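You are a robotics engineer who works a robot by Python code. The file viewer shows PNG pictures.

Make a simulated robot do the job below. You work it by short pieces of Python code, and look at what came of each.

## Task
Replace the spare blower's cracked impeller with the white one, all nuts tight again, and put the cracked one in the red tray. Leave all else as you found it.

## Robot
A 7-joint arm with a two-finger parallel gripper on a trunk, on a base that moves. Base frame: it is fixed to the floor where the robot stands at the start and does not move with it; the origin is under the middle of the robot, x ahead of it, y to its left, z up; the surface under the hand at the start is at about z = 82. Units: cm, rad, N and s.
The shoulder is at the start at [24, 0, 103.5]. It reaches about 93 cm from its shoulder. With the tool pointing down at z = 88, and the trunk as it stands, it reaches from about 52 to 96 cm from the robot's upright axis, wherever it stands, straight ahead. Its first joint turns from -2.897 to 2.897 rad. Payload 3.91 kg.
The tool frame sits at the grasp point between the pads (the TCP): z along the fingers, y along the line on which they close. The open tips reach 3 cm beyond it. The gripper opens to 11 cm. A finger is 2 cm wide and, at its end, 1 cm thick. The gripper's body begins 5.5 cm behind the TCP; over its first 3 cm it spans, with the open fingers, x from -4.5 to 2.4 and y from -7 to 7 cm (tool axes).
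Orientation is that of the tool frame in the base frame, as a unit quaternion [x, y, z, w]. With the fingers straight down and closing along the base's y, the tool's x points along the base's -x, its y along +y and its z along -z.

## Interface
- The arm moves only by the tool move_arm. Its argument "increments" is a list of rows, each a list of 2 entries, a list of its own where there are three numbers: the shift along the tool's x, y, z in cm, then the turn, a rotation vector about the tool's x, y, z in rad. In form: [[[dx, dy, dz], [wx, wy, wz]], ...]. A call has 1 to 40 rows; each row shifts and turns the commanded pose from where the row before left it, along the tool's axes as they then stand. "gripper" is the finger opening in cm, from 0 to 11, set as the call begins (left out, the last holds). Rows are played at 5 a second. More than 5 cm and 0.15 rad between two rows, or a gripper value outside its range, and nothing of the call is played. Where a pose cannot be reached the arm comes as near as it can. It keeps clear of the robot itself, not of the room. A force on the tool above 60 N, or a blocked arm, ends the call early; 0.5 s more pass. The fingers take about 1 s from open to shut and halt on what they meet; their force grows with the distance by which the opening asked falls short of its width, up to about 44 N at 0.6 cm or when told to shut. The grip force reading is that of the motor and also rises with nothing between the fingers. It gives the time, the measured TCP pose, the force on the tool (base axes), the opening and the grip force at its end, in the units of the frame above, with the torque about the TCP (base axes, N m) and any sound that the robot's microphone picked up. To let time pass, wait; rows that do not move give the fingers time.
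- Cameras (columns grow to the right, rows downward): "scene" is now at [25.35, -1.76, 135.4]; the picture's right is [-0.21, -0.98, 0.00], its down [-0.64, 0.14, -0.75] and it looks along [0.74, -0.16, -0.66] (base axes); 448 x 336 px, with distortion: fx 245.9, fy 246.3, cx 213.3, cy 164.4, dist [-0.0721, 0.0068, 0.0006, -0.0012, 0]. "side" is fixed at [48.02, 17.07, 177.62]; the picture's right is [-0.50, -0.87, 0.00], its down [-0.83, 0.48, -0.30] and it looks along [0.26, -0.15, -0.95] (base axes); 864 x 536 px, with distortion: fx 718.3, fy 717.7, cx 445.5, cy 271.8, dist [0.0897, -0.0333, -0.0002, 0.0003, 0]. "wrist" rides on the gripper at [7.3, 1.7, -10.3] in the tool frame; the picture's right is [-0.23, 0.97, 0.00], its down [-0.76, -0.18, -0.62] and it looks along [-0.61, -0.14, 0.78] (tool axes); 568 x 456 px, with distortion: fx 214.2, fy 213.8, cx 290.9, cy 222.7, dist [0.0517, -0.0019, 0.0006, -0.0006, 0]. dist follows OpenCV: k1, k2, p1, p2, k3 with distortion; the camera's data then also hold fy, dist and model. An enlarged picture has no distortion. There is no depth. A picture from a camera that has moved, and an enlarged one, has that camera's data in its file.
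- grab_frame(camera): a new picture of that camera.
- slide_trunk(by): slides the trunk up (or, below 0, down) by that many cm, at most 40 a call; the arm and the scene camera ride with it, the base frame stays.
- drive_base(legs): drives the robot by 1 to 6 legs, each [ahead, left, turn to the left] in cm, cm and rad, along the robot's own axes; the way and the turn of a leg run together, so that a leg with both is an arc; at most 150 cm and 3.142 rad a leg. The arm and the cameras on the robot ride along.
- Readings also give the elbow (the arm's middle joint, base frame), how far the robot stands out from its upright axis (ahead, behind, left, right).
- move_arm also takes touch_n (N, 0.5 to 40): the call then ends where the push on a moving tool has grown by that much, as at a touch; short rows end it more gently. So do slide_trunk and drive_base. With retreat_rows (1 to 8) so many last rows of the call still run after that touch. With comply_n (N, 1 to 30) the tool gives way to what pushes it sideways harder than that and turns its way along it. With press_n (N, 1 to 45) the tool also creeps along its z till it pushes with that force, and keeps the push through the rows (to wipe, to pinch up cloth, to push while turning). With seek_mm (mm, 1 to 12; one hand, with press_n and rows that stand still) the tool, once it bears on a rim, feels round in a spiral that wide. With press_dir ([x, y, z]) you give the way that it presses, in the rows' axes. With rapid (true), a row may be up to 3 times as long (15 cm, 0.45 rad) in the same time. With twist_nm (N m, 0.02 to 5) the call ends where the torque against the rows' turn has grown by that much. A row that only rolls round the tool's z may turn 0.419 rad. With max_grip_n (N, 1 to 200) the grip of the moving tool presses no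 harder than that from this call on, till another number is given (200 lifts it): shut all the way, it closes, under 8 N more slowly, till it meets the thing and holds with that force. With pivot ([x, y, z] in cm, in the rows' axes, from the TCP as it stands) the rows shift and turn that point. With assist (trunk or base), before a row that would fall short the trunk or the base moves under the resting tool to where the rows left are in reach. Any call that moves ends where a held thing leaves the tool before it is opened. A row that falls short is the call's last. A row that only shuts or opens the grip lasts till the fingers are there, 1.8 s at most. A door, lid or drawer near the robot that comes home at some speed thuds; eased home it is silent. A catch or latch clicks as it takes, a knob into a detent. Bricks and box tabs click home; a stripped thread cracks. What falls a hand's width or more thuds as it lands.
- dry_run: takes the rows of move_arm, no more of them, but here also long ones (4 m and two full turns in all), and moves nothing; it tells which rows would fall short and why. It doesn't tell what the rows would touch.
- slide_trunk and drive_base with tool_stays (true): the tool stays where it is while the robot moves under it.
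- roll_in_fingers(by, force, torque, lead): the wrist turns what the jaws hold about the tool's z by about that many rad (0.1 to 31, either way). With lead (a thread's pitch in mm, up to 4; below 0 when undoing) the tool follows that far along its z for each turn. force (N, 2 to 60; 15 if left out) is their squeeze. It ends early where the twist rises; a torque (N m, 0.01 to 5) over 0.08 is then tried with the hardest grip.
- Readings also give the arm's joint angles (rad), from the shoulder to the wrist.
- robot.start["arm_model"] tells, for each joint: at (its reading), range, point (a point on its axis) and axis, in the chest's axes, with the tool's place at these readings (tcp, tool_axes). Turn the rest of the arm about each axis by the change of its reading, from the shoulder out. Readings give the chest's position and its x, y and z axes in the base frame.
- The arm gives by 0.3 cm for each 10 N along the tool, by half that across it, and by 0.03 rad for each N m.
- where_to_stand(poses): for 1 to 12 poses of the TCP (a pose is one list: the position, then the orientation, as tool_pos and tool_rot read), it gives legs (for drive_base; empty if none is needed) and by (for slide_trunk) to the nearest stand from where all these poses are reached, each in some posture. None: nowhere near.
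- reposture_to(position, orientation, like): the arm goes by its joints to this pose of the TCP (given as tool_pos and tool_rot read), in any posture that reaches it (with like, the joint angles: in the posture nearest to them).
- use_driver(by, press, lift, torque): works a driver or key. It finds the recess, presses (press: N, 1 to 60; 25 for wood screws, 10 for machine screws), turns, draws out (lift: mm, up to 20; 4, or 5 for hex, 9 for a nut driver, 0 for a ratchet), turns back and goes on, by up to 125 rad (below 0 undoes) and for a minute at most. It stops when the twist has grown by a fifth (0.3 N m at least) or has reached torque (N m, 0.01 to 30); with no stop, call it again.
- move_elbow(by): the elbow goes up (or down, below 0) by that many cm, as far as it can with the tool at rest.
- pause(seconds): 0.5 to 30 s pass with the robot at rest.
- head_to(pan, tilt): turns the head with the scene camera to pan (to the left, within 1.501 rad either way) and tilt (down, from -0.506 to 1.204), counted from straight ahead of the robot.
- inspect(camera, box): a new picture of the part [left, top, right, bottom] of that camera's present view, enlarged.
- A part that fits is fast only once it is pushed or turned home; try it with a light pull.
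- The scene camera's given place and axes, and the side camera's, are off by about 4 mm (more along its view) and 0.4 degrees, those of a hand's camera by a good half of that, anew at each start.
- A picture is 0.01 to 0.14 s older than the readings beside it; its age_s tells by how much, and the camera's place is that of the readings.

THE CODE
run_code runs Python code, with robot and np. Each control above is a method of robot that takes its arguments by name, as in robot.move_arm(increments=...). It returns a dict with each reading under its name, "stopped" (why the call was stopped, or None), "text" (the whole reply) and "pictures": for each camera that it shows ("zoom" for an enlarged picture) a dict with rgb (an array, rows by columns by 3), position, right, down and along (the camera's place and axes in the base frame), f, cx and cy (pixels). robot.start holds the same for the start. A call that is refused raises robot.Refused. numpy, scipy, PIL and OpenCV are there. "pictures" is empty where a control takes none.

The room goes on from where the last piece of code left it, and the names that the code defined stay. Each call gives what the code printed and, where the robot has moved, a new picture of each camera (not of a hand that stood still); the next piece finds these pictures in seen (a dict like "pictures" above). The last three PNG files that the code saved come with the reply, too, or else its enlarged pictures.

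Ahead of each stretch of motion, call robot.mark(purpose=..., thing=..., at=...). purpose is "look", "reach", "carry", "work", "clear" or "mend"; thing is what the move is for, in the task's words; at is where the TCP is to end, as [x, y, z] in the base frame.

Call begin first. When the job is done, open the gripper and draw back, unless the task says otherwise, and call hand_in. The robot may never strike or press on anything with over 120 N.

Request:
begin()

```text
The code runs in /workdir/runs/start0.
time: 0.0
tool_pos: [50.16, 13.98, 112.82]
tool_rot: [0.0, 1.0, -0.001, 0.0]
wrist_force: [-0.6, -0.1, -0.7]
torque: [-0.02, 0.03, -0.02]
gripper_width: 10.99
gripper_force: 0.0
joint angles: [0.696, 1.936, -0.855, 2.096, -0.853, 1.93, -1.468]
elbow: [50.82, -19.04, 118.41]
trunk travel left (down, up): [-55.0, 13.2]
robot x, y, heading: [0.15, 0.28, -0.0]
stands out: [58.5, 34.0, 34.0, 34.0]
chest position: [14.04, 0.03, 103.5]
chest axes: [[1.0, 0.0, 0.0], [0.0, 1.0, 0.0], [0.0, 0.0, 1.0]]
head pan, tilt: [-0.208, 0.716]
at 0 s; pictures: scene, wrist, side
```

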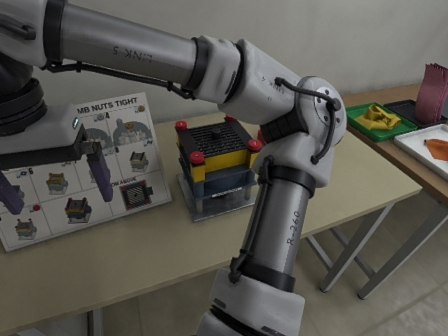

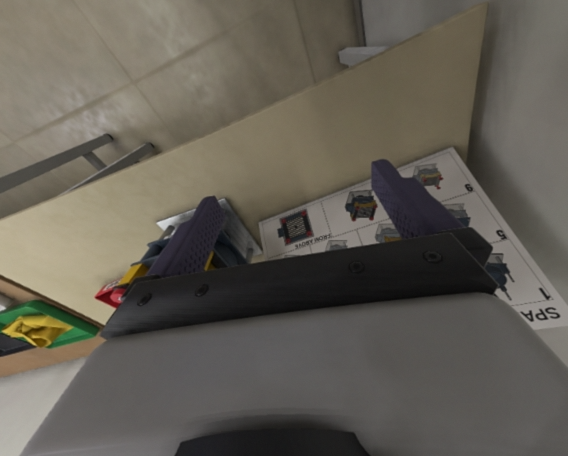

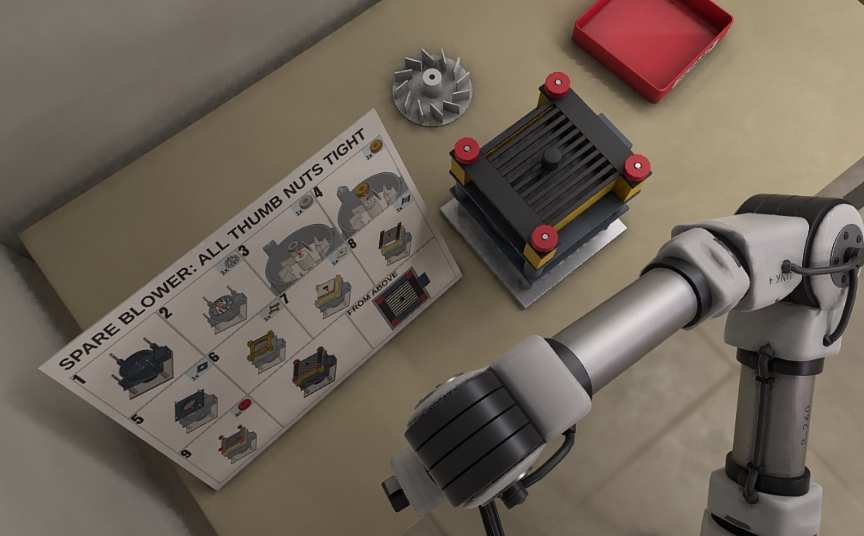

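```python
import numpy as np, cv2, json
from PIL import Image
print(robot.start.keys())
print(robot.start['arm_model'])
for k,v in robot.start['pictures'].items():
    print(k,{a:b for a,b in v.items() if a!='rgb'})
def save(img,name):
    Image.fromarray(np.asarray(img).astype(np.uint8)).save(name)
r=robot.inspect(camera='side',box=[30,100,470,500]); z=r['pictures']['zoom']; print(z['rgb'].shape,{a:b for a,b in z.items() if a!='rgb'}); save(z['rgb'],'a1.png')
r=robot.inspect(camera='side',box=[420,50,680,320]); z=r['pictures']['zoom']; save(z['rgb'],'a2.png')
r=robot.inspect(camera='scene',box=[160,100,290,230]); z=r['pictures']['zoom']; save(z['rgb'],'a3.png')
```

```text
dict_keys(['stopped', 'text', 'time', 'tool_pos', 'tool_rot', 'wrist_force', 'torque', 'gripper_width', 'gripper_force', 'joint angles', 'elbow', 'trunk travel left (down, up)', 'robot x, y, heading', 'stands out', 'chest position', 'chest axes', 'head pan, tilt', 'pictures', 'arm_model'])
{'at': [0.69586, 1.9347, -0.85539, 2.09579, -0.85382, 1.93051, -1.468], 'range': [[-2.86234, 2.86234], [-1.15192, 2.16421], [-2.56563, 2.56563], [0.03491, 2.56563], [-2.86234, 2.86234], [-2.00713, 2.00713], [-3.00197, 3.00197]], 'point': [[10.0, 0.0, 10.0], [10.0, 0.0, 0.0], [17.75, -6.47, 3.84], [36.9, -18.99, 14.98], [38.52, -8.81, 21.2], [36.17, 13.99, 29.82], [36.18, 13.99, 22.82]], 'axis': [[0.0, 0.0, -1.0], [-0.641, -0.7675, 0.0], [0.7173, -0.599, 0.356], [-0.6267, -0.3312, 0.7054], [-0.0958, 0.9311, 0.352], [-0.9948, -0.1023, -0.0002], [0.0002, 0.0001, -1.0]], 'slides': [False, False, False, False, False, False, False], 'tcp': [36.18, 13.99, 9.32], 'tool_axes': [[-1.0, 0.0003, -0.0002], [0.0003, 1.0, 0.0001], [0.0002, 0.0001, -1.0]]}
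scene {'position': array([ 25.35,  -1.76, 135.4 ]), 'right': array([-0.2059, -0.9786,  0.    ]), 'down': array([-0.642 ,  0.1351, -0.7547]), 'along': array([ 0.7385, -0.1554, -0.6561]), 'f': 245.9, 'cx': 213.3, 'cy': 164.4, 'fy': 246.3, 'dist': array([-0.0721,  0.0068,  0.0006, -0.0012,  0.    ]), 'model': 'radial', 'age_s': 0.025}
wrist {'position': array([ 42.95,  15.84, 123.04]), 'right': array([2.283e-01, 9.736e-01, 9.000e-04]), 'down': array([ 0.761 , -0.1789,  0.6237]), 'along': array([ 0.6073, -0.1417, -0.7817]), 'f': 214.2, 'cx': 290.9, 'cy': 222.7, 'fy': 213.8, 'dist': array([ 0.0517, -0.0019,  0.0006, -0.0006,  0.    ]), 'model': 'radial', 'age_s': 0.037}
side {'position': array([ 48.02,  17.07, 177.62]), 'right': array([-0.4994, -0.8663,  0.    ]), 'down': array([-0.8272,  0.4769, -0.2973]), 'along': array([ 0.2576, -0.1485, -0.9548]), 'f': 718.3, 'cx': 445.5, 'cy': 271.8, 'fy': 717.7, 'dist': array([ 0.0897, -0.0333, -0.0002,  0.0003,  0.    ]), 'model': 'radial', 'age_s': 0.024}
(538, 864, 3) {'position': array([ 48.02,  17.07, 177.62]), 'right': array([-0.4994, -0.8663,  0.    ]), 'down': array([-0.8272,  0.4769, -0.2973]), 'along': array([ 0.2576, -0.1485, -0.9548]), 'f': 971.5, 'cx': 590.9, 'cy': 231.3, 'age_s': 0.024}
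at 0 s; pictures: a1.png, a2.png, a3.png
```

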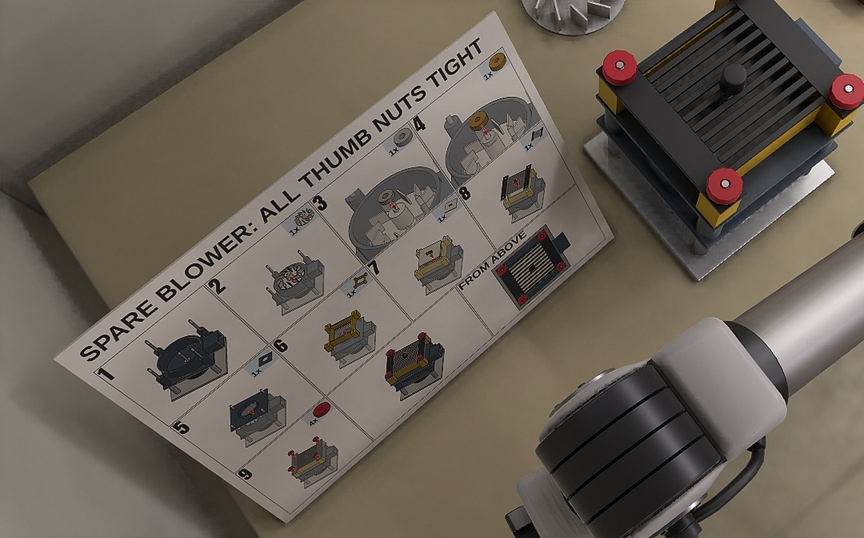

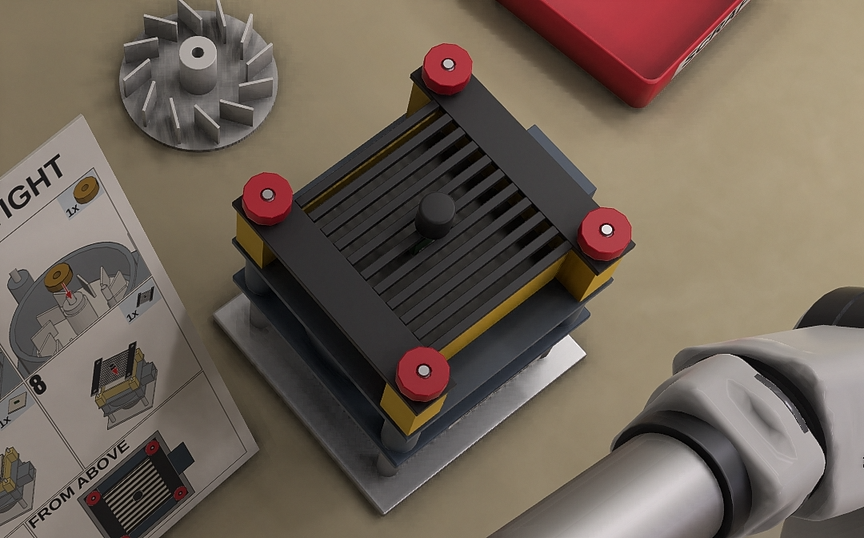

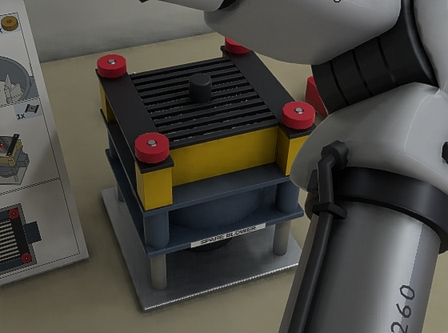

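```python
def zoom(cam,box):
    return robot.inspect(camera=cam,box=box)['pictures']['zoom']
def ray(c,u,v):
    if 'dist' in c and c.get('dist') is not None:
        K=np.array([[c['f'],0,c['cx']],[0,c.get('fy',c['f']),c['cy']],[0,0,1]])
        p=cv2.undistortPoints(np.array([[[u,v]]],float),K,np.array(c['dist'],float))[0,0]
    else:
        p=[(u-c['cx'])/c['f'],(v-c['cy'])/c.get('fy',c['f'])]
    d=np.array(c['right'])*p[0]+np.array(c['down'])*p[1]+np.array(c['along'])
    return np.array(c['position'],float),d/np.linalg.norm(d)
def onz(c,u,v,z):
    o,d=ray(c,u,v); return o+d*(z-o[2])/d[2]
def proj(c,P):
    P=np.atleast_2d(np.array(P,float))-np.array(c['position'])
    R=np.array([c['right'],c['down'],c['along']])
    q=P@R.T
    K=np.array([[c['f'],0,c['cx']],[0,c.get('fy',c['f']),c['cy']],[0,0,1]])
    D=np.array(c['dist'],float) if c.get('dist') is not None else np.zeros(5)
    return cv2.projectPoints(q,np.zeros(3),np.zeros(3),K,D)[0][:,0]
def tri(*obs):
    A=np.zeros((3,3));b=np.zeros(3);rs=[]
    for c,u,v in obs:
        o,d=ray(c,u,v);M=np.eye(3)-np.outer(d,d);A+=M;b+=M@o;rs.append((o,M))
    P=np.linalg.solve(A,b)
    return P,[round(float(np.linalg.norm(M@(P-o))),2) for o,M in rs]
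np.set_printoptions(precision=3,suppress=True,linewidth=150)
z1=zoom('side',[235,195,385,290]);save(z1['rgb'],'a1.png')
z2=zoom('side',[310,130,460,235]);save(z2['rgb'],'a2.png')
z3=zoom('side',[300,220,450,330]);save(z3['rgb'],'a3.png')
```

```text
at 0 s; pictures: a1.png, a2.png, a3.png
```

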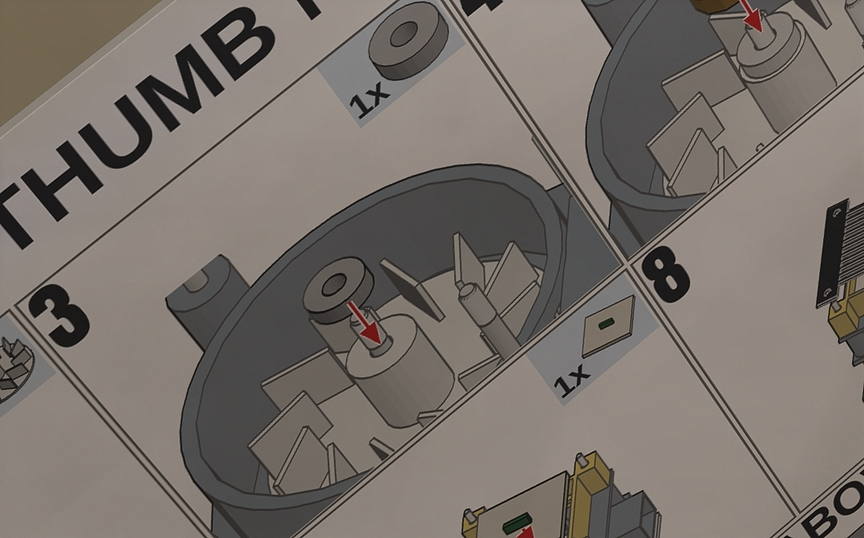

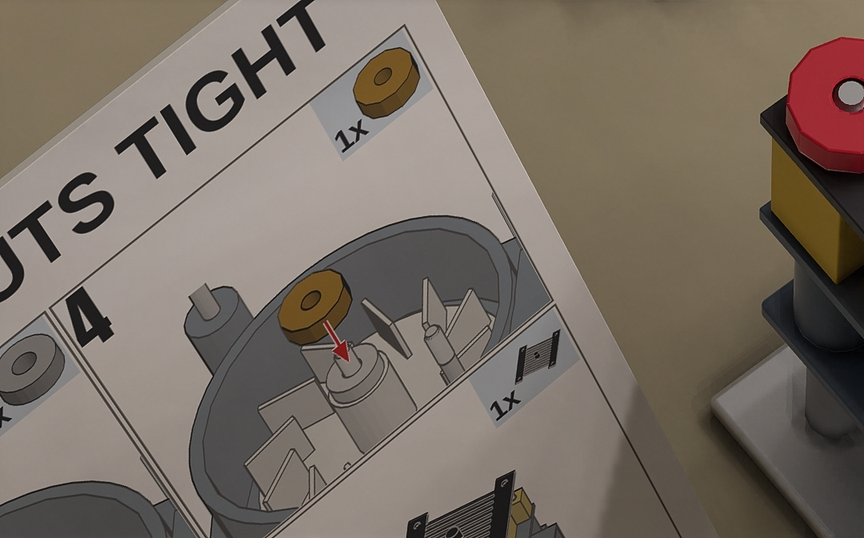

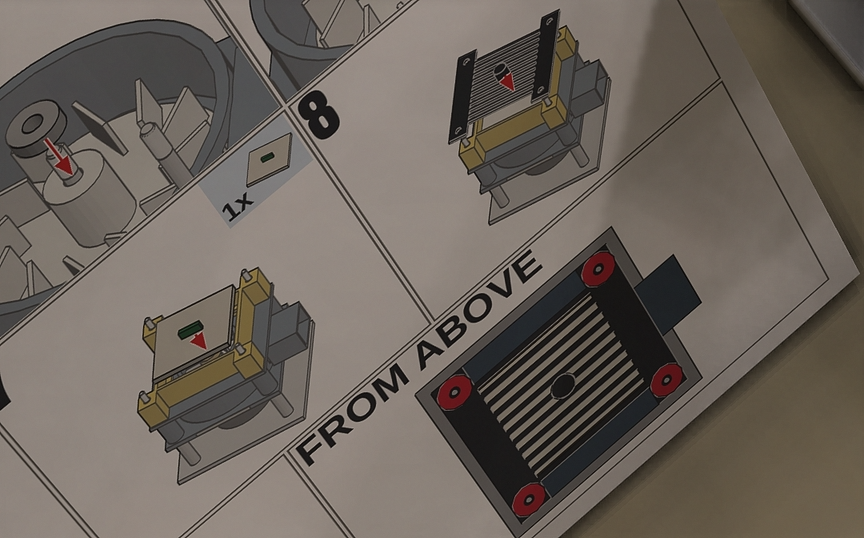

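```python
z1=zoom('side',[95,310,245,420]);save(z1['rgb'],'a1.png')
z2=zoom('side',[165,370,315,470]);save(z2['rgb'],'a2.png')
z3=zoom('side',[190,260,345,400]);save(z3['rgb'],'a3.png')
```

```text
at 0 s; pictures: a1.png, a2.png, a3.png
```

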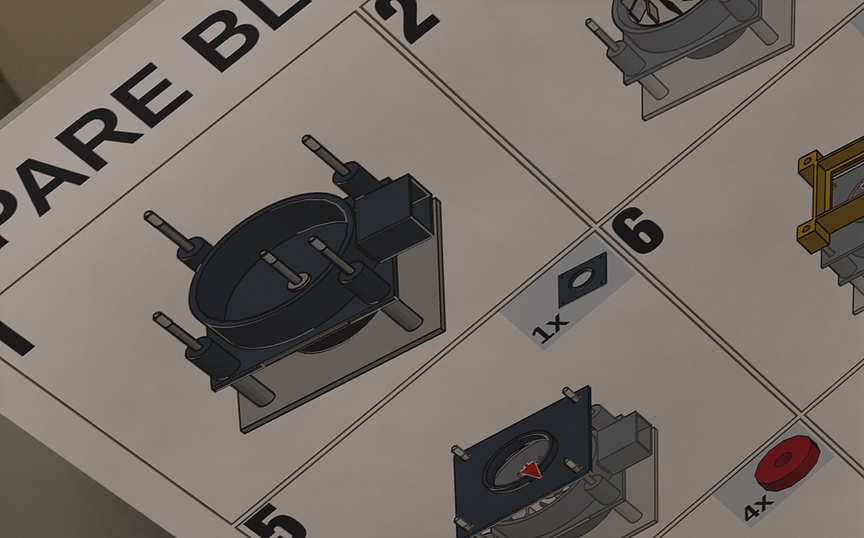

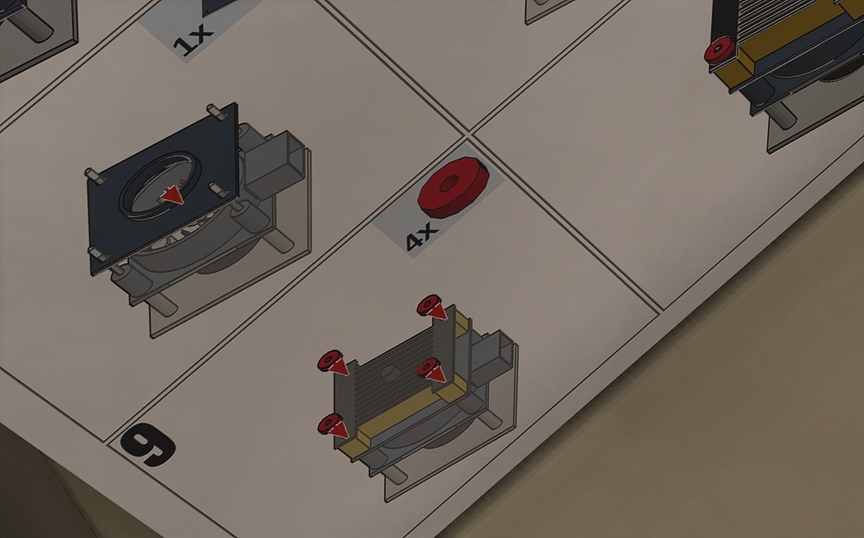

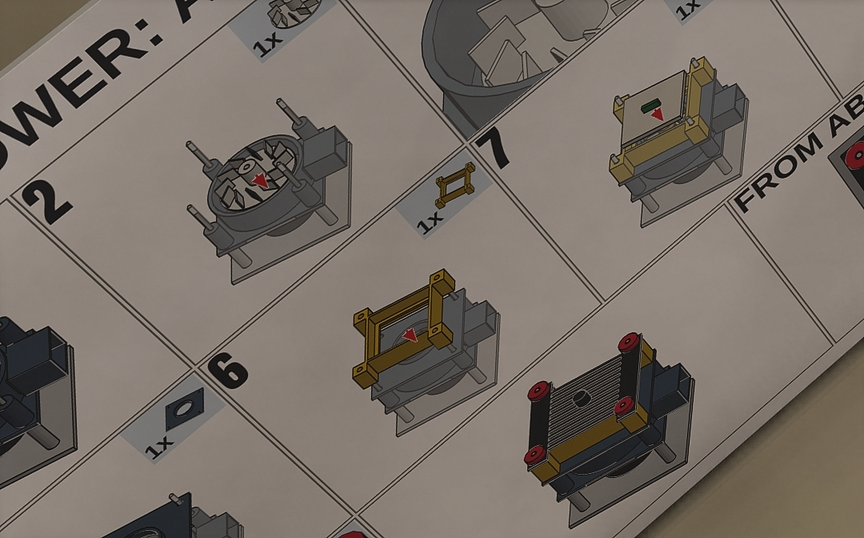

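```python
S=robot.start['pictures']
zs=zoom('side',[430,60,670,260]);save(zs['rgb'],'a1.png')
zc=zoom('scene',[170,108,270,183]);save(cv2.resize(zc['rgb'],None,fx=2,fy=2,interpolation=cv2.INTER_CUBIC),'a2.png')
print(zs['rgb'].shape,zc['rgb'].shape, zs['f'],zc['f'])
zi=zoom('side',[370,30,500,140]);save(zi['rgb'],'a3.png')
for n,uv in dict(imp=(432,90),tray1=(572,35),tray2=(655,102),tray3=(733,22),tabL=(20,237),tabFar=(380,0),tabNearL=(215,535),tabnear1=(425,520),tabnear2=(860,160),sheet1=(217,490),sheet2=(463,277),base1=(440,208),base2=(525,309),base3=(627,228)).items():
    print(n,onz(S['side'],*uv,82))
```

```text
(538, 864, 3) (333, 448, 3) 1943.8 1083.3
imp [ 99.669 -10.359  82.   ]
tray1 [ 97.109 -33.616  82.   ]
tray2 [ 81.185 -37.973  82.   ]
tray3 [ 86.524 -55.75   82.   ]
tabL [107.481  50.533  82.   ]
tabFar [117.379 -11.129  82.   ]
tabNearL [58.564 43.747 82.   ]
tabnear1 [46.976 20.628 82.   ]
tabnear2 [ 58.789 -57.295  82.   ]
sheet1 [63.261 41.416 82.   ]
sheet2 [71.945  0.468 82.   ]
base1 [82.513 -1.905 82.   ]
base2 [63.749 -4.569 82.   ]
base3 [ 66.633 -23.249  82.   ]
at 0 s; pictures: a1.png, a2.png, a3.png
```

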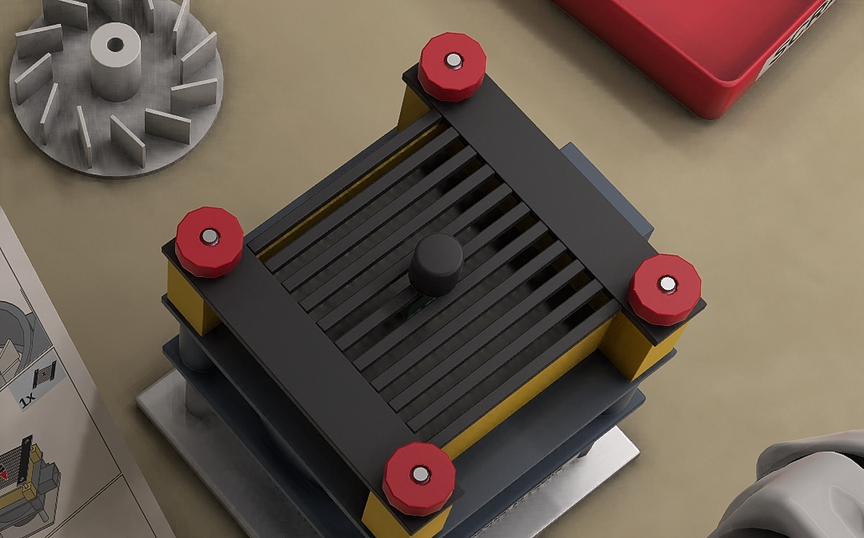

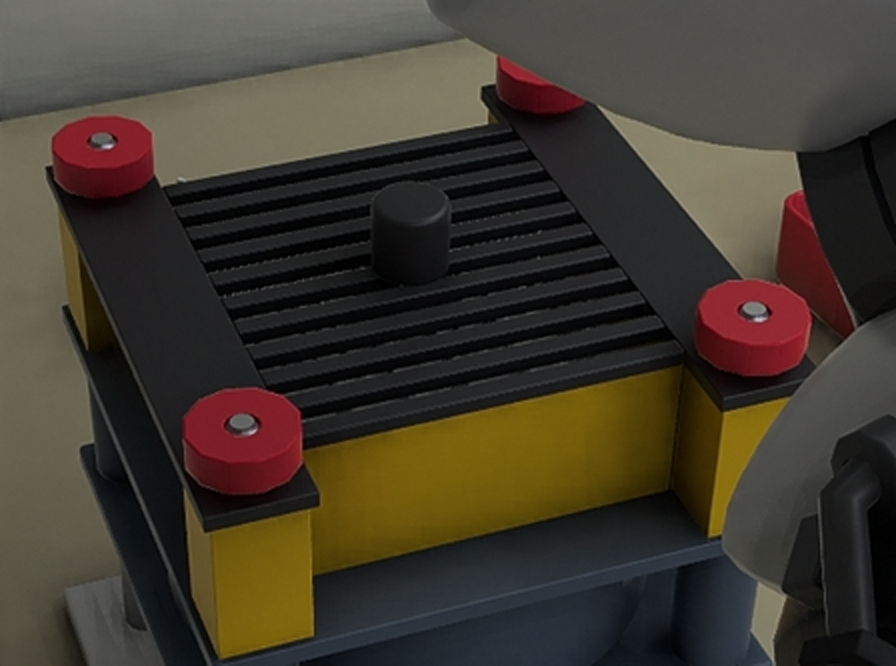

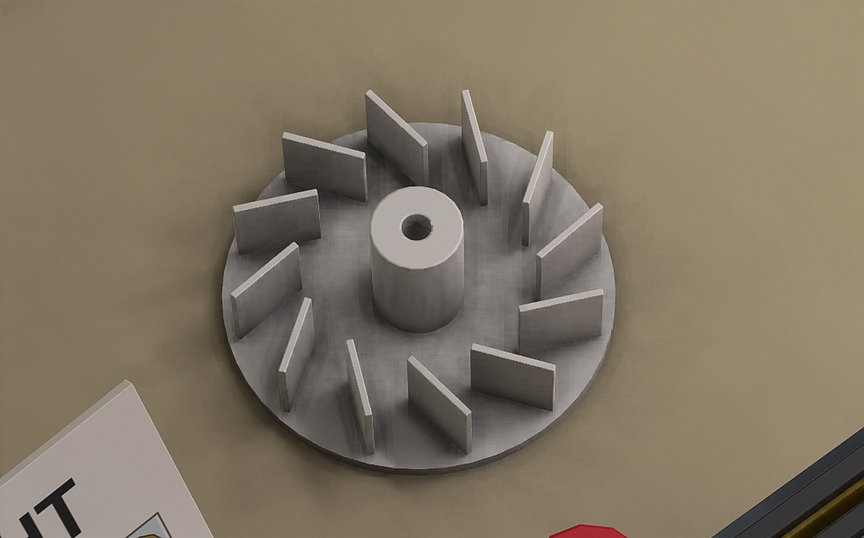

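```python
def h(u,v): return ((u+.5)/2-.5,(v+.5)/2-.5)
obs={'FL':((209.5,236),h(101,139)),'NL':((420,474),h(241.5,423)),'NR':((668,284),h(754,309.5)),'knob':((437,258),h(411,203)),
'grNLc':((410,534),h(204,521)),'grFLc':((162,248),h(46,168)),'grFRc':((402,76),h(482,87))}
T={}
for k,(a,b) in obs.items():
    P,e=tri((zs,*a),(zc,*b));T[k]=P;print(k,P,e)
z0=np.mean([T[k][2] for k in ('FL','NL','NR')])
T['FR']=onz(zs,454,60.5,z0);print(T['FR'])
for a,b in (('FL','NL'),('NL','NR'),('NR','FR'),('FR','FL')):
    d=T[a]-T[b];print(a,b,np.linalg.norm(d[:2]),np.degrees(np.arctan2(d[1],d[0])))
# nut diameter
for c,pts in ((zs,((384,477),(456,479))),(zs,((176,241),(244,241)))):
    print(np.linalg.norm(onz(c,*pts[0],z0-.2)-onz(c,*pts[1],z0-.2)))
print('imp',[onz(zi,*p,82.3) for p in ((222,295),(616,295),(418,468),(418,122))])
print('hub dia',np.linalg.norm(onz(zi,371,228,86)-onz(zi,464,228,86)), 'hole',np.linalg.norm(onz(zi,401,228,86)-onz(zi,433,228,86)))
for z in (85,85.5,86,86.5,87): print(z,onz(zi,417,227.5,z))
z1=zoom('side',[540,0,800,130]);save(z1['rgb'],'a1.png')
z2=zoom('scene',[300,60,448,200]);save(cv2.resize(z2['rgb'],None,fx=2,fy=2,interpolation=cv2.INTER_CUBIC),'a2.png')
z3=zoom('scene',[170,160,270,235]);save(cv2.resize(z3['rgb'],None,fx=2,fy=2,interpolation=cv2.INTER_CUBIC),'a3.png')
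```

```text
FL [ 80.28   -4.59  101.963] [0.23, 0.23]
NL [ 66.517  -6.581 101.935] [0.19, 0.19]
NR [ 68.514 -20.448 101.872] [0.21, 0.21]
knob [ 74.313 -12.418 102.483] [0.31, 0.31]
grNLc [ 64.858  -5.301 100.376] [0.22, 0.22]
grFLc [ 81.472  -2.933 100.449] [0.24, 0.24]
grFRc [ 83.507 -16.741 100.353] [0.3, 0.3]
[ 82.242 -18.148 101.923]
FL NL 13.905862432189322 8.232910999489832
NL NR 14.009278333728753 98.1933379829348
NR FR 13.920079792721715 -170.4903175282755
FR FL 13.699107514138396 -81.76254923909887
2.985557696330036
2.934960763105284
imp [array([102.357,  -5.09 ,  82.3  ]), array([ 96.387, -15.446,  82.3  ]), array([94.287, -7.339, 82.3  ]), array([104.656, -13.242,  82.3  ])]
hub dia 2.7293060979406985 hole 0.93911607671078
85 [ 99.924 -10.568  85.   ]
85.5 [ 99.644 -10.419  85.5  ]
86 [ 99.364 -10.27   86.   ]
86.5 [ 99.084 -10.121  86.5  ]
87 [98.803 -9.972 87.   ]
at 0 s; pictures: a1.png, a2.png, a3.png
```

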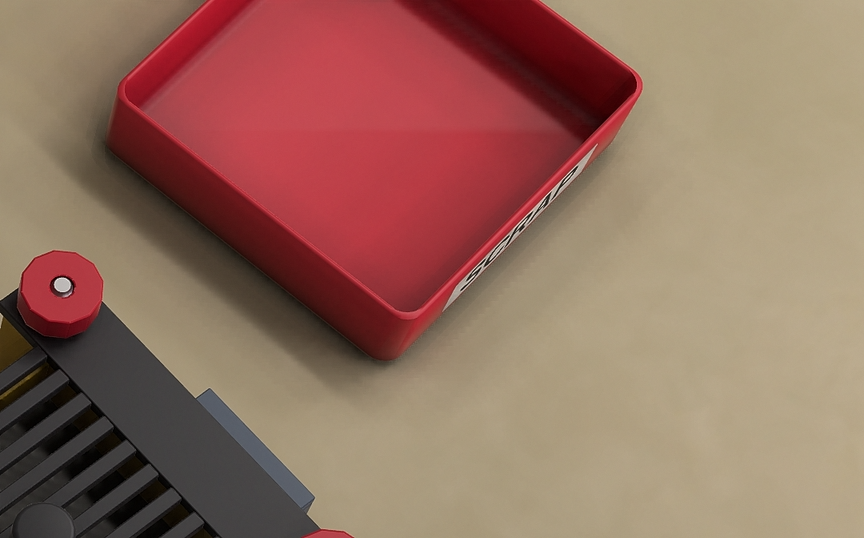

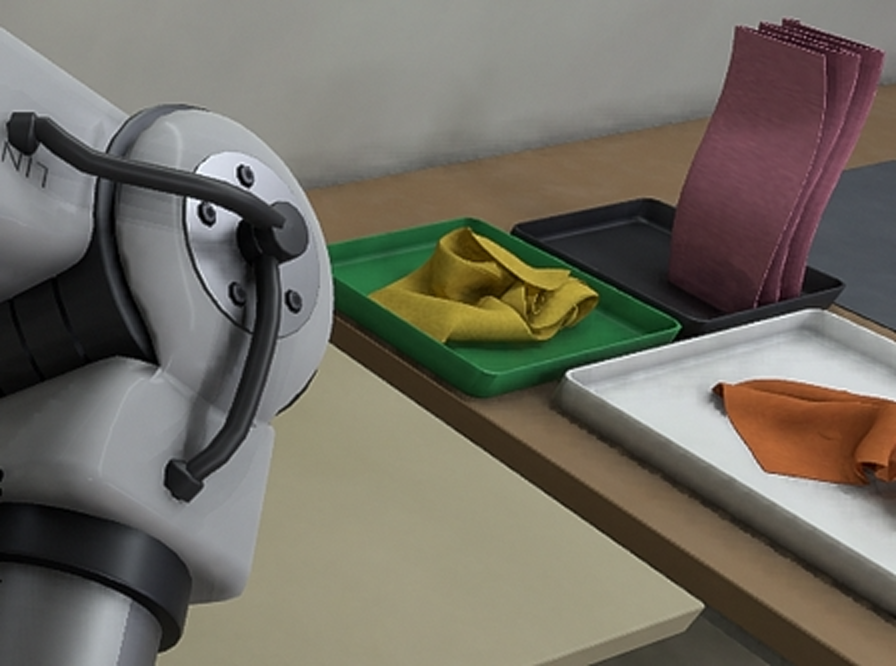

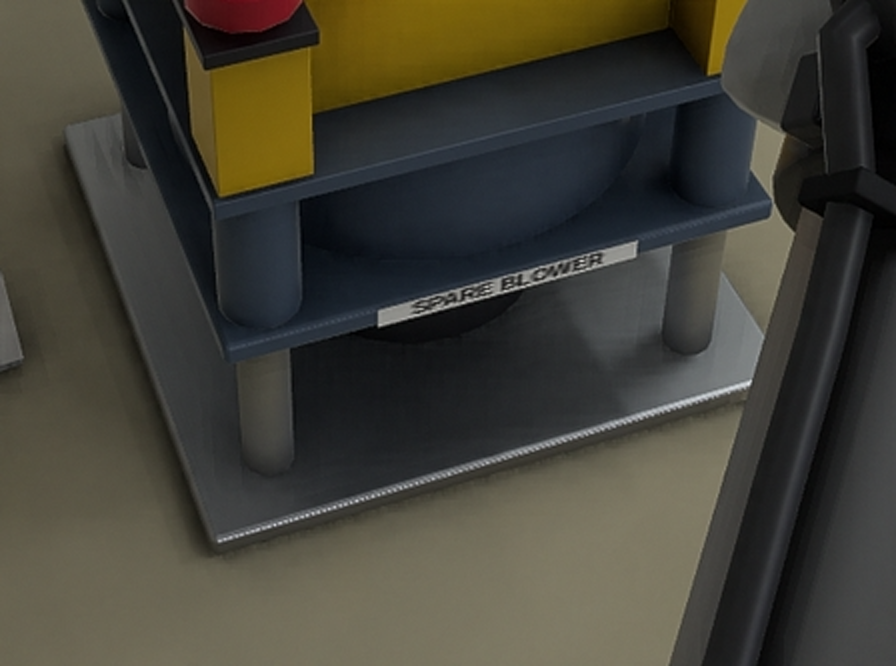

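```python
print('sheet top right',tri((S['side'],374,109),(S['scene'],144,92)))
print('sheet bot right',tri((S['side'],463,277),(S['scene'],172,201)))
print('base NL corner',tri((S['side'],525,309),(z3,*h(218,549))))
print('table corner',onz(z2,*h(704,603),82),onz(z2,*h(333,345),82),onz(z2,*h(560,660),82))
for n,p in dict(a=(119,88),b=(410,318),c=(643,78)).items():
    print('tray rim',n,[onz(z1,*p,z) for z in (85,86)])
print('tray bottom',onz(z1,108,146,82),onz(z1,387,360,82))
from scipy.spatial.transform import Rotation as Rot
def Rdown(yaw):
    # tool down; yaw (rad, ccw from above) 0 = start orientation
    return Rot.from_euler('z',yaw)*Rot.from_quat([0,1,0,0])
ps=[]
for p in ([66.5,-6.6,103.6],[82.2,-18.2,103.6],[99.4,-10.3,87],[99.4,-10.3,105],[92,-44,88],[66,-40,85],[68,-62,85]):
    ps.append(p+list(Rdown(0.143).as_quat()))
print(robot.where_to_stand(poses=ps)['text'])
```

```text
sheet top right (array([ 86.478,   3.607, 108.617]), [0.23, 0.23])
sheet bot right (array([71.868,  0.413, 82.539]), [0.15, 0.15])
base NL corner (array([63.742, -4.625, 82.279]), [0.12, 0.12])
table corner [ 61.307 -76.816  82.   ] [ 95.19  -71.865  82.   ] [ 58.985 -63.296  82.   ]
tray rim a [array([ 97.083, -33.579,  85.   ]), array([ 96.553, -33.032,  86.   ])]
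tray rim b [array([ 81.113, -38.089,  85.   ]), array([ 80.756, -37.494,  86.   ])]
tray rim c [array([ 85.896, -54.028,  85.   ]), array([ 85.487, -53.26 ,  86.   ])]
tray bottom [ 96.328 -33.102  82.   ] [ 80.963 -37.787  82.   ]
legs: [[22.5, -15.0, 0.0]]
by: 0.0
at 0 s; pictures: scene, wrist, side
```

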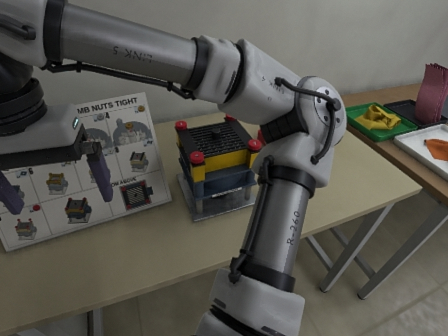

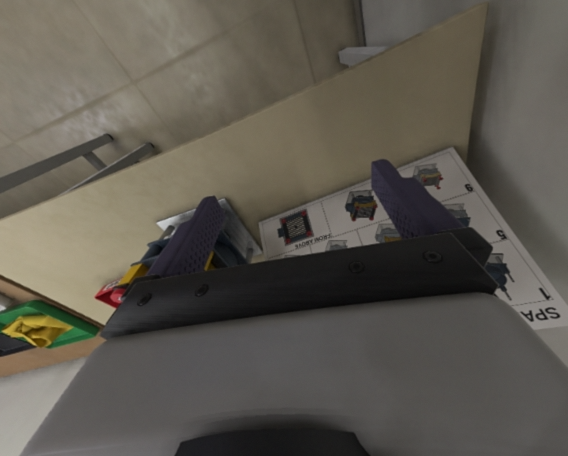

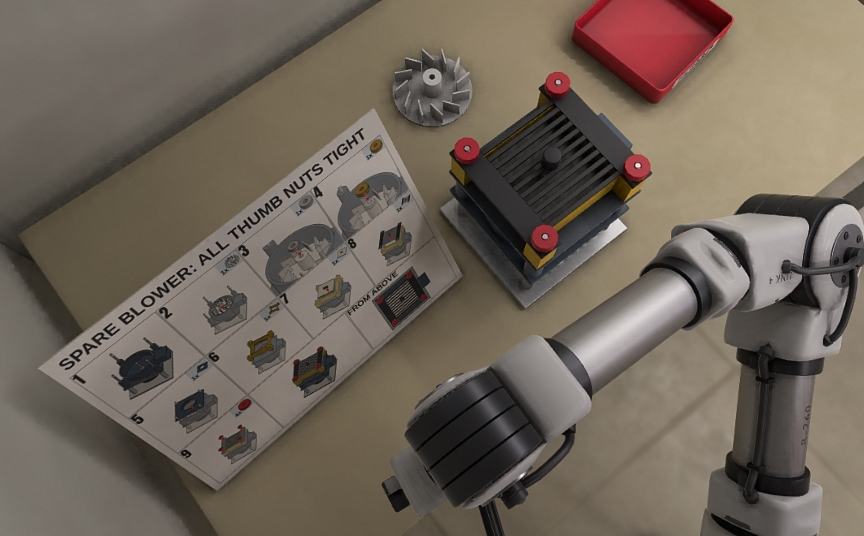

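```python
AM=robot.start['arm_model']
q0=np.array(AM['at']);PT=np.array(AM['point']);AX=np.array(AM['axis']);RG=np.array(AM['range'])
AX=AX/np.linalg.norm(AX,axis=1)[:,None]
def fk(q):
    R=np.eye(3);t=np.zeros(3);pts=[]
    for i in range(7):
        pts.append(R@PT[i]+t)
        Ri=Rot.from_rotvec(AX[i]*(q[i]-q0[i])).as_matrix()
        t=R@(PT[i]-Ri@PT[i])+t;R=R@Ri
    return R@np.array(AM['tcp'])+t,R@np.array(AM['tool_axes']).T,np.array(pts)
from scipy.optimize import least_squares
def ik(p,Rt,chest,qs,w=0.02):
    def f(q):
        a,R,_=fk(q)
        return np.r_[(a+chest-p),30*Rot.from_matrix(R@Rt.as_matrix().T).as_rotvec(),w*(q-qs)]
    s=least_squares(f,np.clip(qs,RG[:,0]+.011,RG[:,1]-.011),bounds=(RG[:,0]+.01,RG[:,1]-.01))
    return s.x,np.linalg.norm(s.fun[:6])
for bx,by,dz in ((10,-15,0),(12,-15,0),(12,-15,8),(14,-15,8),(14,-20,12),(12,-5,8)):
    ch=np.array([14.04+bx,by,103.5+dz]);print('stand',bx,by,dz)
    for p in ([66.5,-6.6,103.6],[68.5,-20.4,103.6],[74.4,-12.5,110],[99.4,-10.3,87],[99.4,-10.3,100],[92,-44,88],[66,-40,85],[68,-62,85],[58,-12,85]):
        q,e=ik(np.array(p),Rdown(.143),ch,q0);print('  ',p,round(e,2),q.round(2),(fk(q)[2][3]+ch).round(0))
```

```text
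stand 10 -15 0
   [66.5, -6.6, 103.6] 0.0 [ 0.83  1.7  -1.01  2.19 -1.12  1.94 -1.81] [ 60. -39. 110.]
   [68.5, -20.4, 103.6] 0.0 [ 1.19  1.64 -1.    2.15 -1.17  2.   -2.22] [ 50. -47. 108.]
   [74.4, -12.5, 110] 0.0 [ 0.9   1.82 -1.02  1.86 -1.13  2.   -2.16] [ 58. -40. 114.]
   [99.4, -10.3, 87] 0.0 [ 0.46  1.62 -1.54  1.06 -1.54  1.63 -2.68] [ 68. -28. 105.]
   [99.4, -10.3, 100] 0.0 [ 0.4   1.79 -1.44  0.92 -1.47  1.81 -2.74] [ 68. -25. 112.]
   [92, -44, 88] 3.96 [ 1.08  1.63 -1.53  1.28 -1.57  1.61 -2.99] [ 54. -45. 106.]
   [66, -40, 85] 0.0 [ 1.73  1.56 -1.51  2.14 -1.55  1.63 -2.87] [ 32. -51. 103.]
   [68, -62, 85] 10.31 [ 1.72  1.79 -1.73  1.78 -1.57  1.36 -2.99] [ 32. -50. 111.]
   [58, -12, 85] 2.75 [ 1.1   1.21 -1.37  2.56 -1.56  2.   -1.85] [ 53. -44.  91.]
stand 12 -15 0
   [66.5, -6.6, 103.6] 0.0 [ 0.84  1.69 -0.99  2.24 -1.09  1.93 -1.76] [ 62. -39. 110.]
   [68.5, -20.4, 103.6] 0.0 [ 1.22  1.64 -0.97  2.2  -1.13  2.   -2.18] [ 51. -48. 108.]
   [74.4, -12.5, 110] 0.0 [ 0.93  1.82 -0.99  1.92 -1.1   2.   -2.11] [ 59. -41. 114.]
   [99.4, -10.3, 87] 0.0 [ 0.52  1.62 -1.53  1.19 -1.54  1.63 -2.62] [ 69. -30. 105.]
   [99.4, -10.3, 100] 0.0 [ 0.47  1.78 -1.42  1.05 -1.46  1.81 -2.67] [ 69. -28. 112.]
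   [92, -44, 88] 3.29 [ 1.13  1.63 -1.51  1.34 -1.57  1.63 -2.99] [ 55. -46. 106.]
   [66, -40, 85] 0.0 [ 1.79  1.55 -1.5   2.2  -1.55  1.64 -2.88] [ 32. -51. 103.]
   [68, -62, 85] 10.38 [ 1.76  1.8  -1.74  1.83 -1.57  1.35 -2.99] [ 33. -50. 111.]
   [58, -12, 85] 4.39 [ 1.09  1.22 -1.37  2.56 -1.52  2.   -1.83] [ 55. -44.  92.]
stand 12 -15 8
   [66.5, -6.6, 103.6] 0.0 [ 0.9   1.62 -1.18  2.36 -1.25  1.81 -1.78] [ 61. -41. 115.]
   [68.5, -20.4, 103.6] 0.0 [ 1.26  1.5  -1.13  2.32 -1.32  1.94 -2.19] [ 50. -48. 110.]
   [74.4, -12.5, 110] 0.0 [ 0.95  1.65 -1.08  2.07 -1.25  1.95 -2.08] [ 60. -42. 116.]
   [99.4, -10.3, 87] 0.0 [ 0.52  1.52 -1.61  1.19 -1.6   1.51 -2.62] [ 69. -30. 110.]
   [99.4, -10.3, 100] 0.0 [ 0.51  1.68 -1.48  1.16 -1.51  1.7  -2.63] [ 69. -29. 116.]
   [92, -44, 88] 3.11 [ 1.12  1.59 -1.68  1.35 -1.57  1.45 -2.99] [ 55. -46. 112.]
   [66, -40, 85] 0.0 [ 1.77  1.62 -1.77  2.18 -1.65  1.38 -2.87] [ 32. -51. 113.]
   [68, -62, 85] 9.31 [ 1.66  1.9  -2.07  1.81 -1.57  1.01 -2.99] [ 36. -50. 122.]
   [58, -12, 85] 3.82 [ 1.24  1.01 -1.69  2.56 -1.92  2.   -1.99] [ 49. -43.  92.]
stand 14 -15 8
   [66.5, -6.6, 103.6] 0.0 [ 0.91  1.62 -1.16  2.41 -1.22  1.81 -1.73] [ 63. -41. 115.]
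   [68.5, -20.4, 103.6] 0.0 [ 1.28  1.47 -1.1   2.38 -1.29  1.97 -2.16] [ 51. -49. 109.]
   [74.4, -12.5, 110] 0.0 [ 0.96  1.64 -1.05  2.13 -1.22  1.96 -2.03] [ 61. -43. 116.]
   [99.4, -10.3, 87] 0.0 [ 0.57  1.53 -1.62  1.3  -1.6   1.51 -2.56] [ 70. -32. 110.]
   [99.4, -10.3, 100] 0.0 [ 0.56  1.68 -1.47  1.27 -1.5   1.7  -2.57] [ 70. -31. 116.]
   [92, -44, 88] 2.53 [ 1.17  1.59 -1.68  1.41 -1.57  1.46 -2.99] [ 55. -47. 112.]
   [66, -40, 85] 0.0 [ 1.83  1.63 -1.78  2.23 -1.65  1.37 -2.88] [ 32. -51. 113.]
   [68, -62, 85] 9.32 [ 1.68  1.94 -2.11  1.85 -1.57  0.96 -2.99] [ 37. -49. 123.]
   [58, -12, 85] 5.41 [ 1.24  1.01 -1.71  2.56 -1.9   2.   -1.97] [ 51. -43.  92.]
stand 14 -20 12
   [66.5, -6.6, 103.6] 0.0 [ 0.77  1.64 -1.31  2.4  -1.33  1.69 -1.63] [ 66. -42. 119.]
   [68.5, -20.4, 103.6] 0.0 [ 1.2   1.53 -1.26  2.43 -1.36  1.81 -2.04] [ 54. -52. 115.]
   [74.4, -12.5, 110] 0.0 [ 0.87  1.65 -1.18  2.16 -1.28  1.85 -1.94] [ 64. -45. 120.]
   [99.4, -10.3, 87] 0.0 [ 0.47  1.48 -1.66  1.24 -1.63  1.46 -2.5 ] [ 72. -33. 112.]
   [99.4, -10.3, 100] 0.0 [ 0.48  1.63 -1.52  1.26 -1.53  1.64 -2.5 ] [ 72. -33. 118.]
   [92, -44, 88] 0.03 [ 1.12  1.55 -1.72  1.41 -1.57  1.42 -2.99] [ 57. -51. 114.]
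   [66, -40, 85] 0.0 [ 1.72  1.66 -1.93  2.3  -1.74  1.25 -2.69] [ 36. -56. 118.]
   [68, -62, 85] 6.27 [ 1.65  1.91 -2.16  1.89 -1.57  0.92 -2.99] [ 38. -55. 126.]
   [58, -12, 85] 3.25 [ 1.14  0.9  -1.88  2.56 -2.14  2.   -1.87] [ 53. -44.  92.]
stand 12 -5 8
   [66.5, -6.6, 103.6] 0.0 [ 1.18  1.5  -1.12  2.39 -1.27  1.93 -2.04] [ 53. -37. 111.]
   [68.5, -20.4, 103.6] 0.0 [ 1.48  1.46 -1.13  2.23 -1.38  1.98 -2.52] [ 42. -41. 109.]
   [74.4, -12.5, 110] 0.0 [ 1.17  1.61 -1.06  2.05 -1.28  2.   -2.33] [ 53. -37. 115.]
   [99.4, -10.3, 87] 0.0 [ 0.68  1.52 -1.62  1.18 -1.6   1.51 -2.78] [ 66. -25. 110.]
   [99.4, -10.3, 100] 0.0 [ 0.66  1.68 -1.48  1.15 -1.51  1.7  -2.79] [ 66. -24. 116.]
   [92, -44, 88] 8.24 [ 1.19  1.66 -1.78  1.3  -1.57  1.34 -2.99] [ 53. -37. 114.]
   [66, -40, 85] 3.2 [ 1.76  1.79 -1.89  2.02 -1.57  1.2  -2.99] [ 33. -40. 118.]
   [68, -62, 85] 14.07 [ 1.55  1.99 -2.32  1.67 -1.57  0.76 -2.99] [ 39. -39. 124.]
   [58, -12, 85] 3.11 [ 1.68  1.01 -1.68  2.56 -1.93  2.   -2.44] [ 36. -36.  92.]
at 0 s; pictures: none, as the robot has not moved
```

```python
ST={'r':robot.start}
def upd(r,show=True):
    ST['r']=r
    if show:
        R=Rot.from_quat(r['tool_rot']);x=R.apply([1,0,0]);zz=R.apply([0,0,1])
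        print('t=%.1f'%r['time'],'pos',np.array(r['tool_pos']),'yaw %.2f'%np.degrees(np.arctan2(-x[1],-x[0])),'tilt',np.degrees(zz[:2]).round(2),'F',r['wrist_force'],'T',r['torque'],'w',r['gripper_width'],'gf',r['gripper_force'],'q7',r['joint angles'][6],'STOP' if r['stopped'] else '',r['stopped'] or '')
        for l in r['text'].split('\n'):
            if not l.startswith(('time:','tool_pos','tool_rot','wrist_force','torque:','gripper_width','gripper_force','joint angles','elbow','trunk travel','robot x','stands out','chest ','head pan')) and l.strip(): print('   >',l)
    return r
def pose():
    r=ST['r'];return np.array(r['tool_pos'],float),Rot.from_quat(r['tool_rot'])
def yaw_of(R):
    x=R.apply([1,0,0]);return np.arctan2(-x[1],-x[0])
robot.mark(purpose='reach',thing='red thumb nut of the spare blower',at=[66.5,-6.6,103.6])
upd(robot.slide_trunk(by=10))
r=upd(robot.drive_base(legs=[[11,-16,0]]))
print(r['text'])
```

```text
t=1.8 pos [ 50.25  13.96 122.81] yaw -0.00 tilt [ 0.   -0.11] F [-0.5, -0.1, -0.9] T [0.01, 0.03, -0.01] w 10.99 gf 0.0 q7 -1.468  
t=3.8 pos [ 61.09  -1.79 122.88] yaw 0.00 tilt [ 0.11 -0.11] F [0.0, 0.4, -0.6] T [0.03, -0.01, 0.0] w 10.99 gf 0.0 q7 -1.468  
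time: 3.8
tool_pos: [61.09, -1.79, 122.88]
tool_rot: [0.0, 1.0, -0.001, 0.001]
wrist_force: [0.0, 0.4, -0.6]
torque: [0.03, -0.01, 0.0]
gripper_width: 10.99
gripper_force: 0.0
joint angles: [0.696, 1.934, -0.857, 2.098, -0.855, 1.929, -1.468]
elbow: [61.75, -34.96, 128.61]
trunk travel left (down, up): [-65.1, 3.2]
robot x, y, heading: [11.4, -16.16, 0.001]
stands out: [58.4, 34.0, 34.0, 34.0]
chest position: [25.11, -15.77, 113.51]
chest axes: [[1.0, 0.0001, 0.0008], [-0.0001, 1.0, -0.0004], [-0.0008, 0.0004, 1.0]]
head pan, tilt: [-0.208, 0.716]
at 4 s; pictures: scene, wrist, side
```

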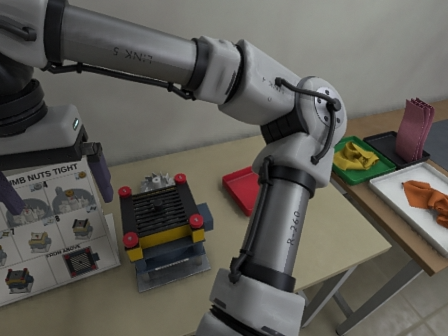

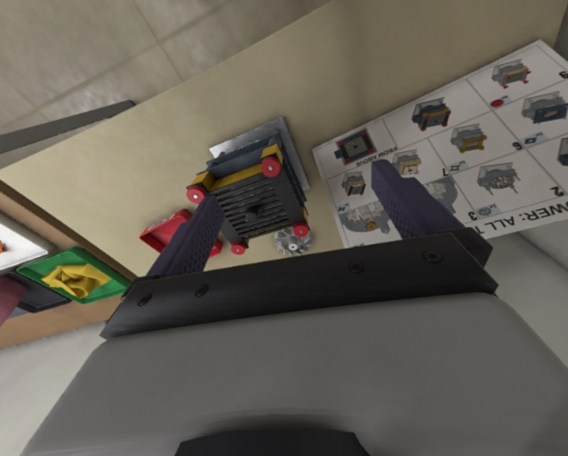

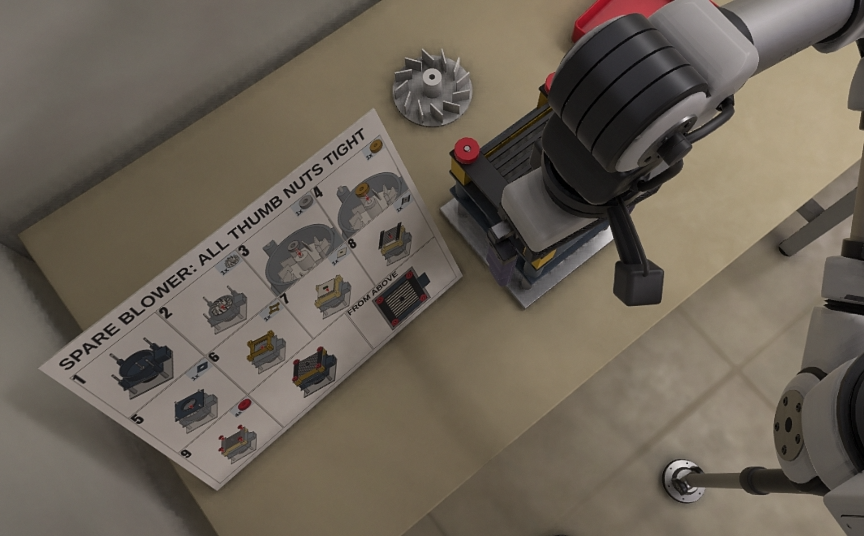

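```python
PICS={}
def look(cam,P,half,name=None,scale=1,marks=None):
    """zoom on a base-frame point; half = half-width in px of the plain picture"""
    c=robot.grab_frame(camera=cam)['pictures'][cam]
    u,v=proj(c,P)[0];H,W=c['rgb'].shape[:2]
    hh=half*H/W
    u=np.clip(u,half,W-half);v=np.clip(v,hh,H-hh)
    z=zoom(cam,[float(u-half),float(v-hh),float(u+half),float(v+hh)])
    z=dict(z);z['cam']=cam;z['tp'],z['tR']=pose()
    if name:
        PICS[name]=z
        im=np.ascontiguousarray(z['rgb'])
        if scale!=1: im=cv2.resize(im,None,fx=scale,fy=scale,interpolation=cv2.INTER_CUBIC)
        save(im,name+'.png')
    return z
C0=np.array([74.4,-12.45,101.9])
w=look('wrist',C0,75,'w1',2);print(w['f'],w['rgb'].shape,[proj(w,T[k])[0]*2 for k in ('FL','NL','NR','FR')])
s=look('scene',C0,56,'s1',2);print(s['f'],s['rgb'].shape,[proj(s,T[k])[0]*2 for k in ('FL','NL','NR','FR')])
w2=look('wrist',[99.4,-10.3,84],47,'w1b',2)
```

```text
809.0 (453, 568, 3) [array([934.823, 579.835]), array([701.747,  94.323]), array([131.7  , 309.056]), array([462.018, 717.95 ])]
954.9 (333, 448, 3) [array([190.229, 221.006]), array([234.957, 596.477]), array([756.795, 443.612]), array([623.322, 115.739])]
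at 4 s; pictures: w1.png, s1.png, w1b.png
```

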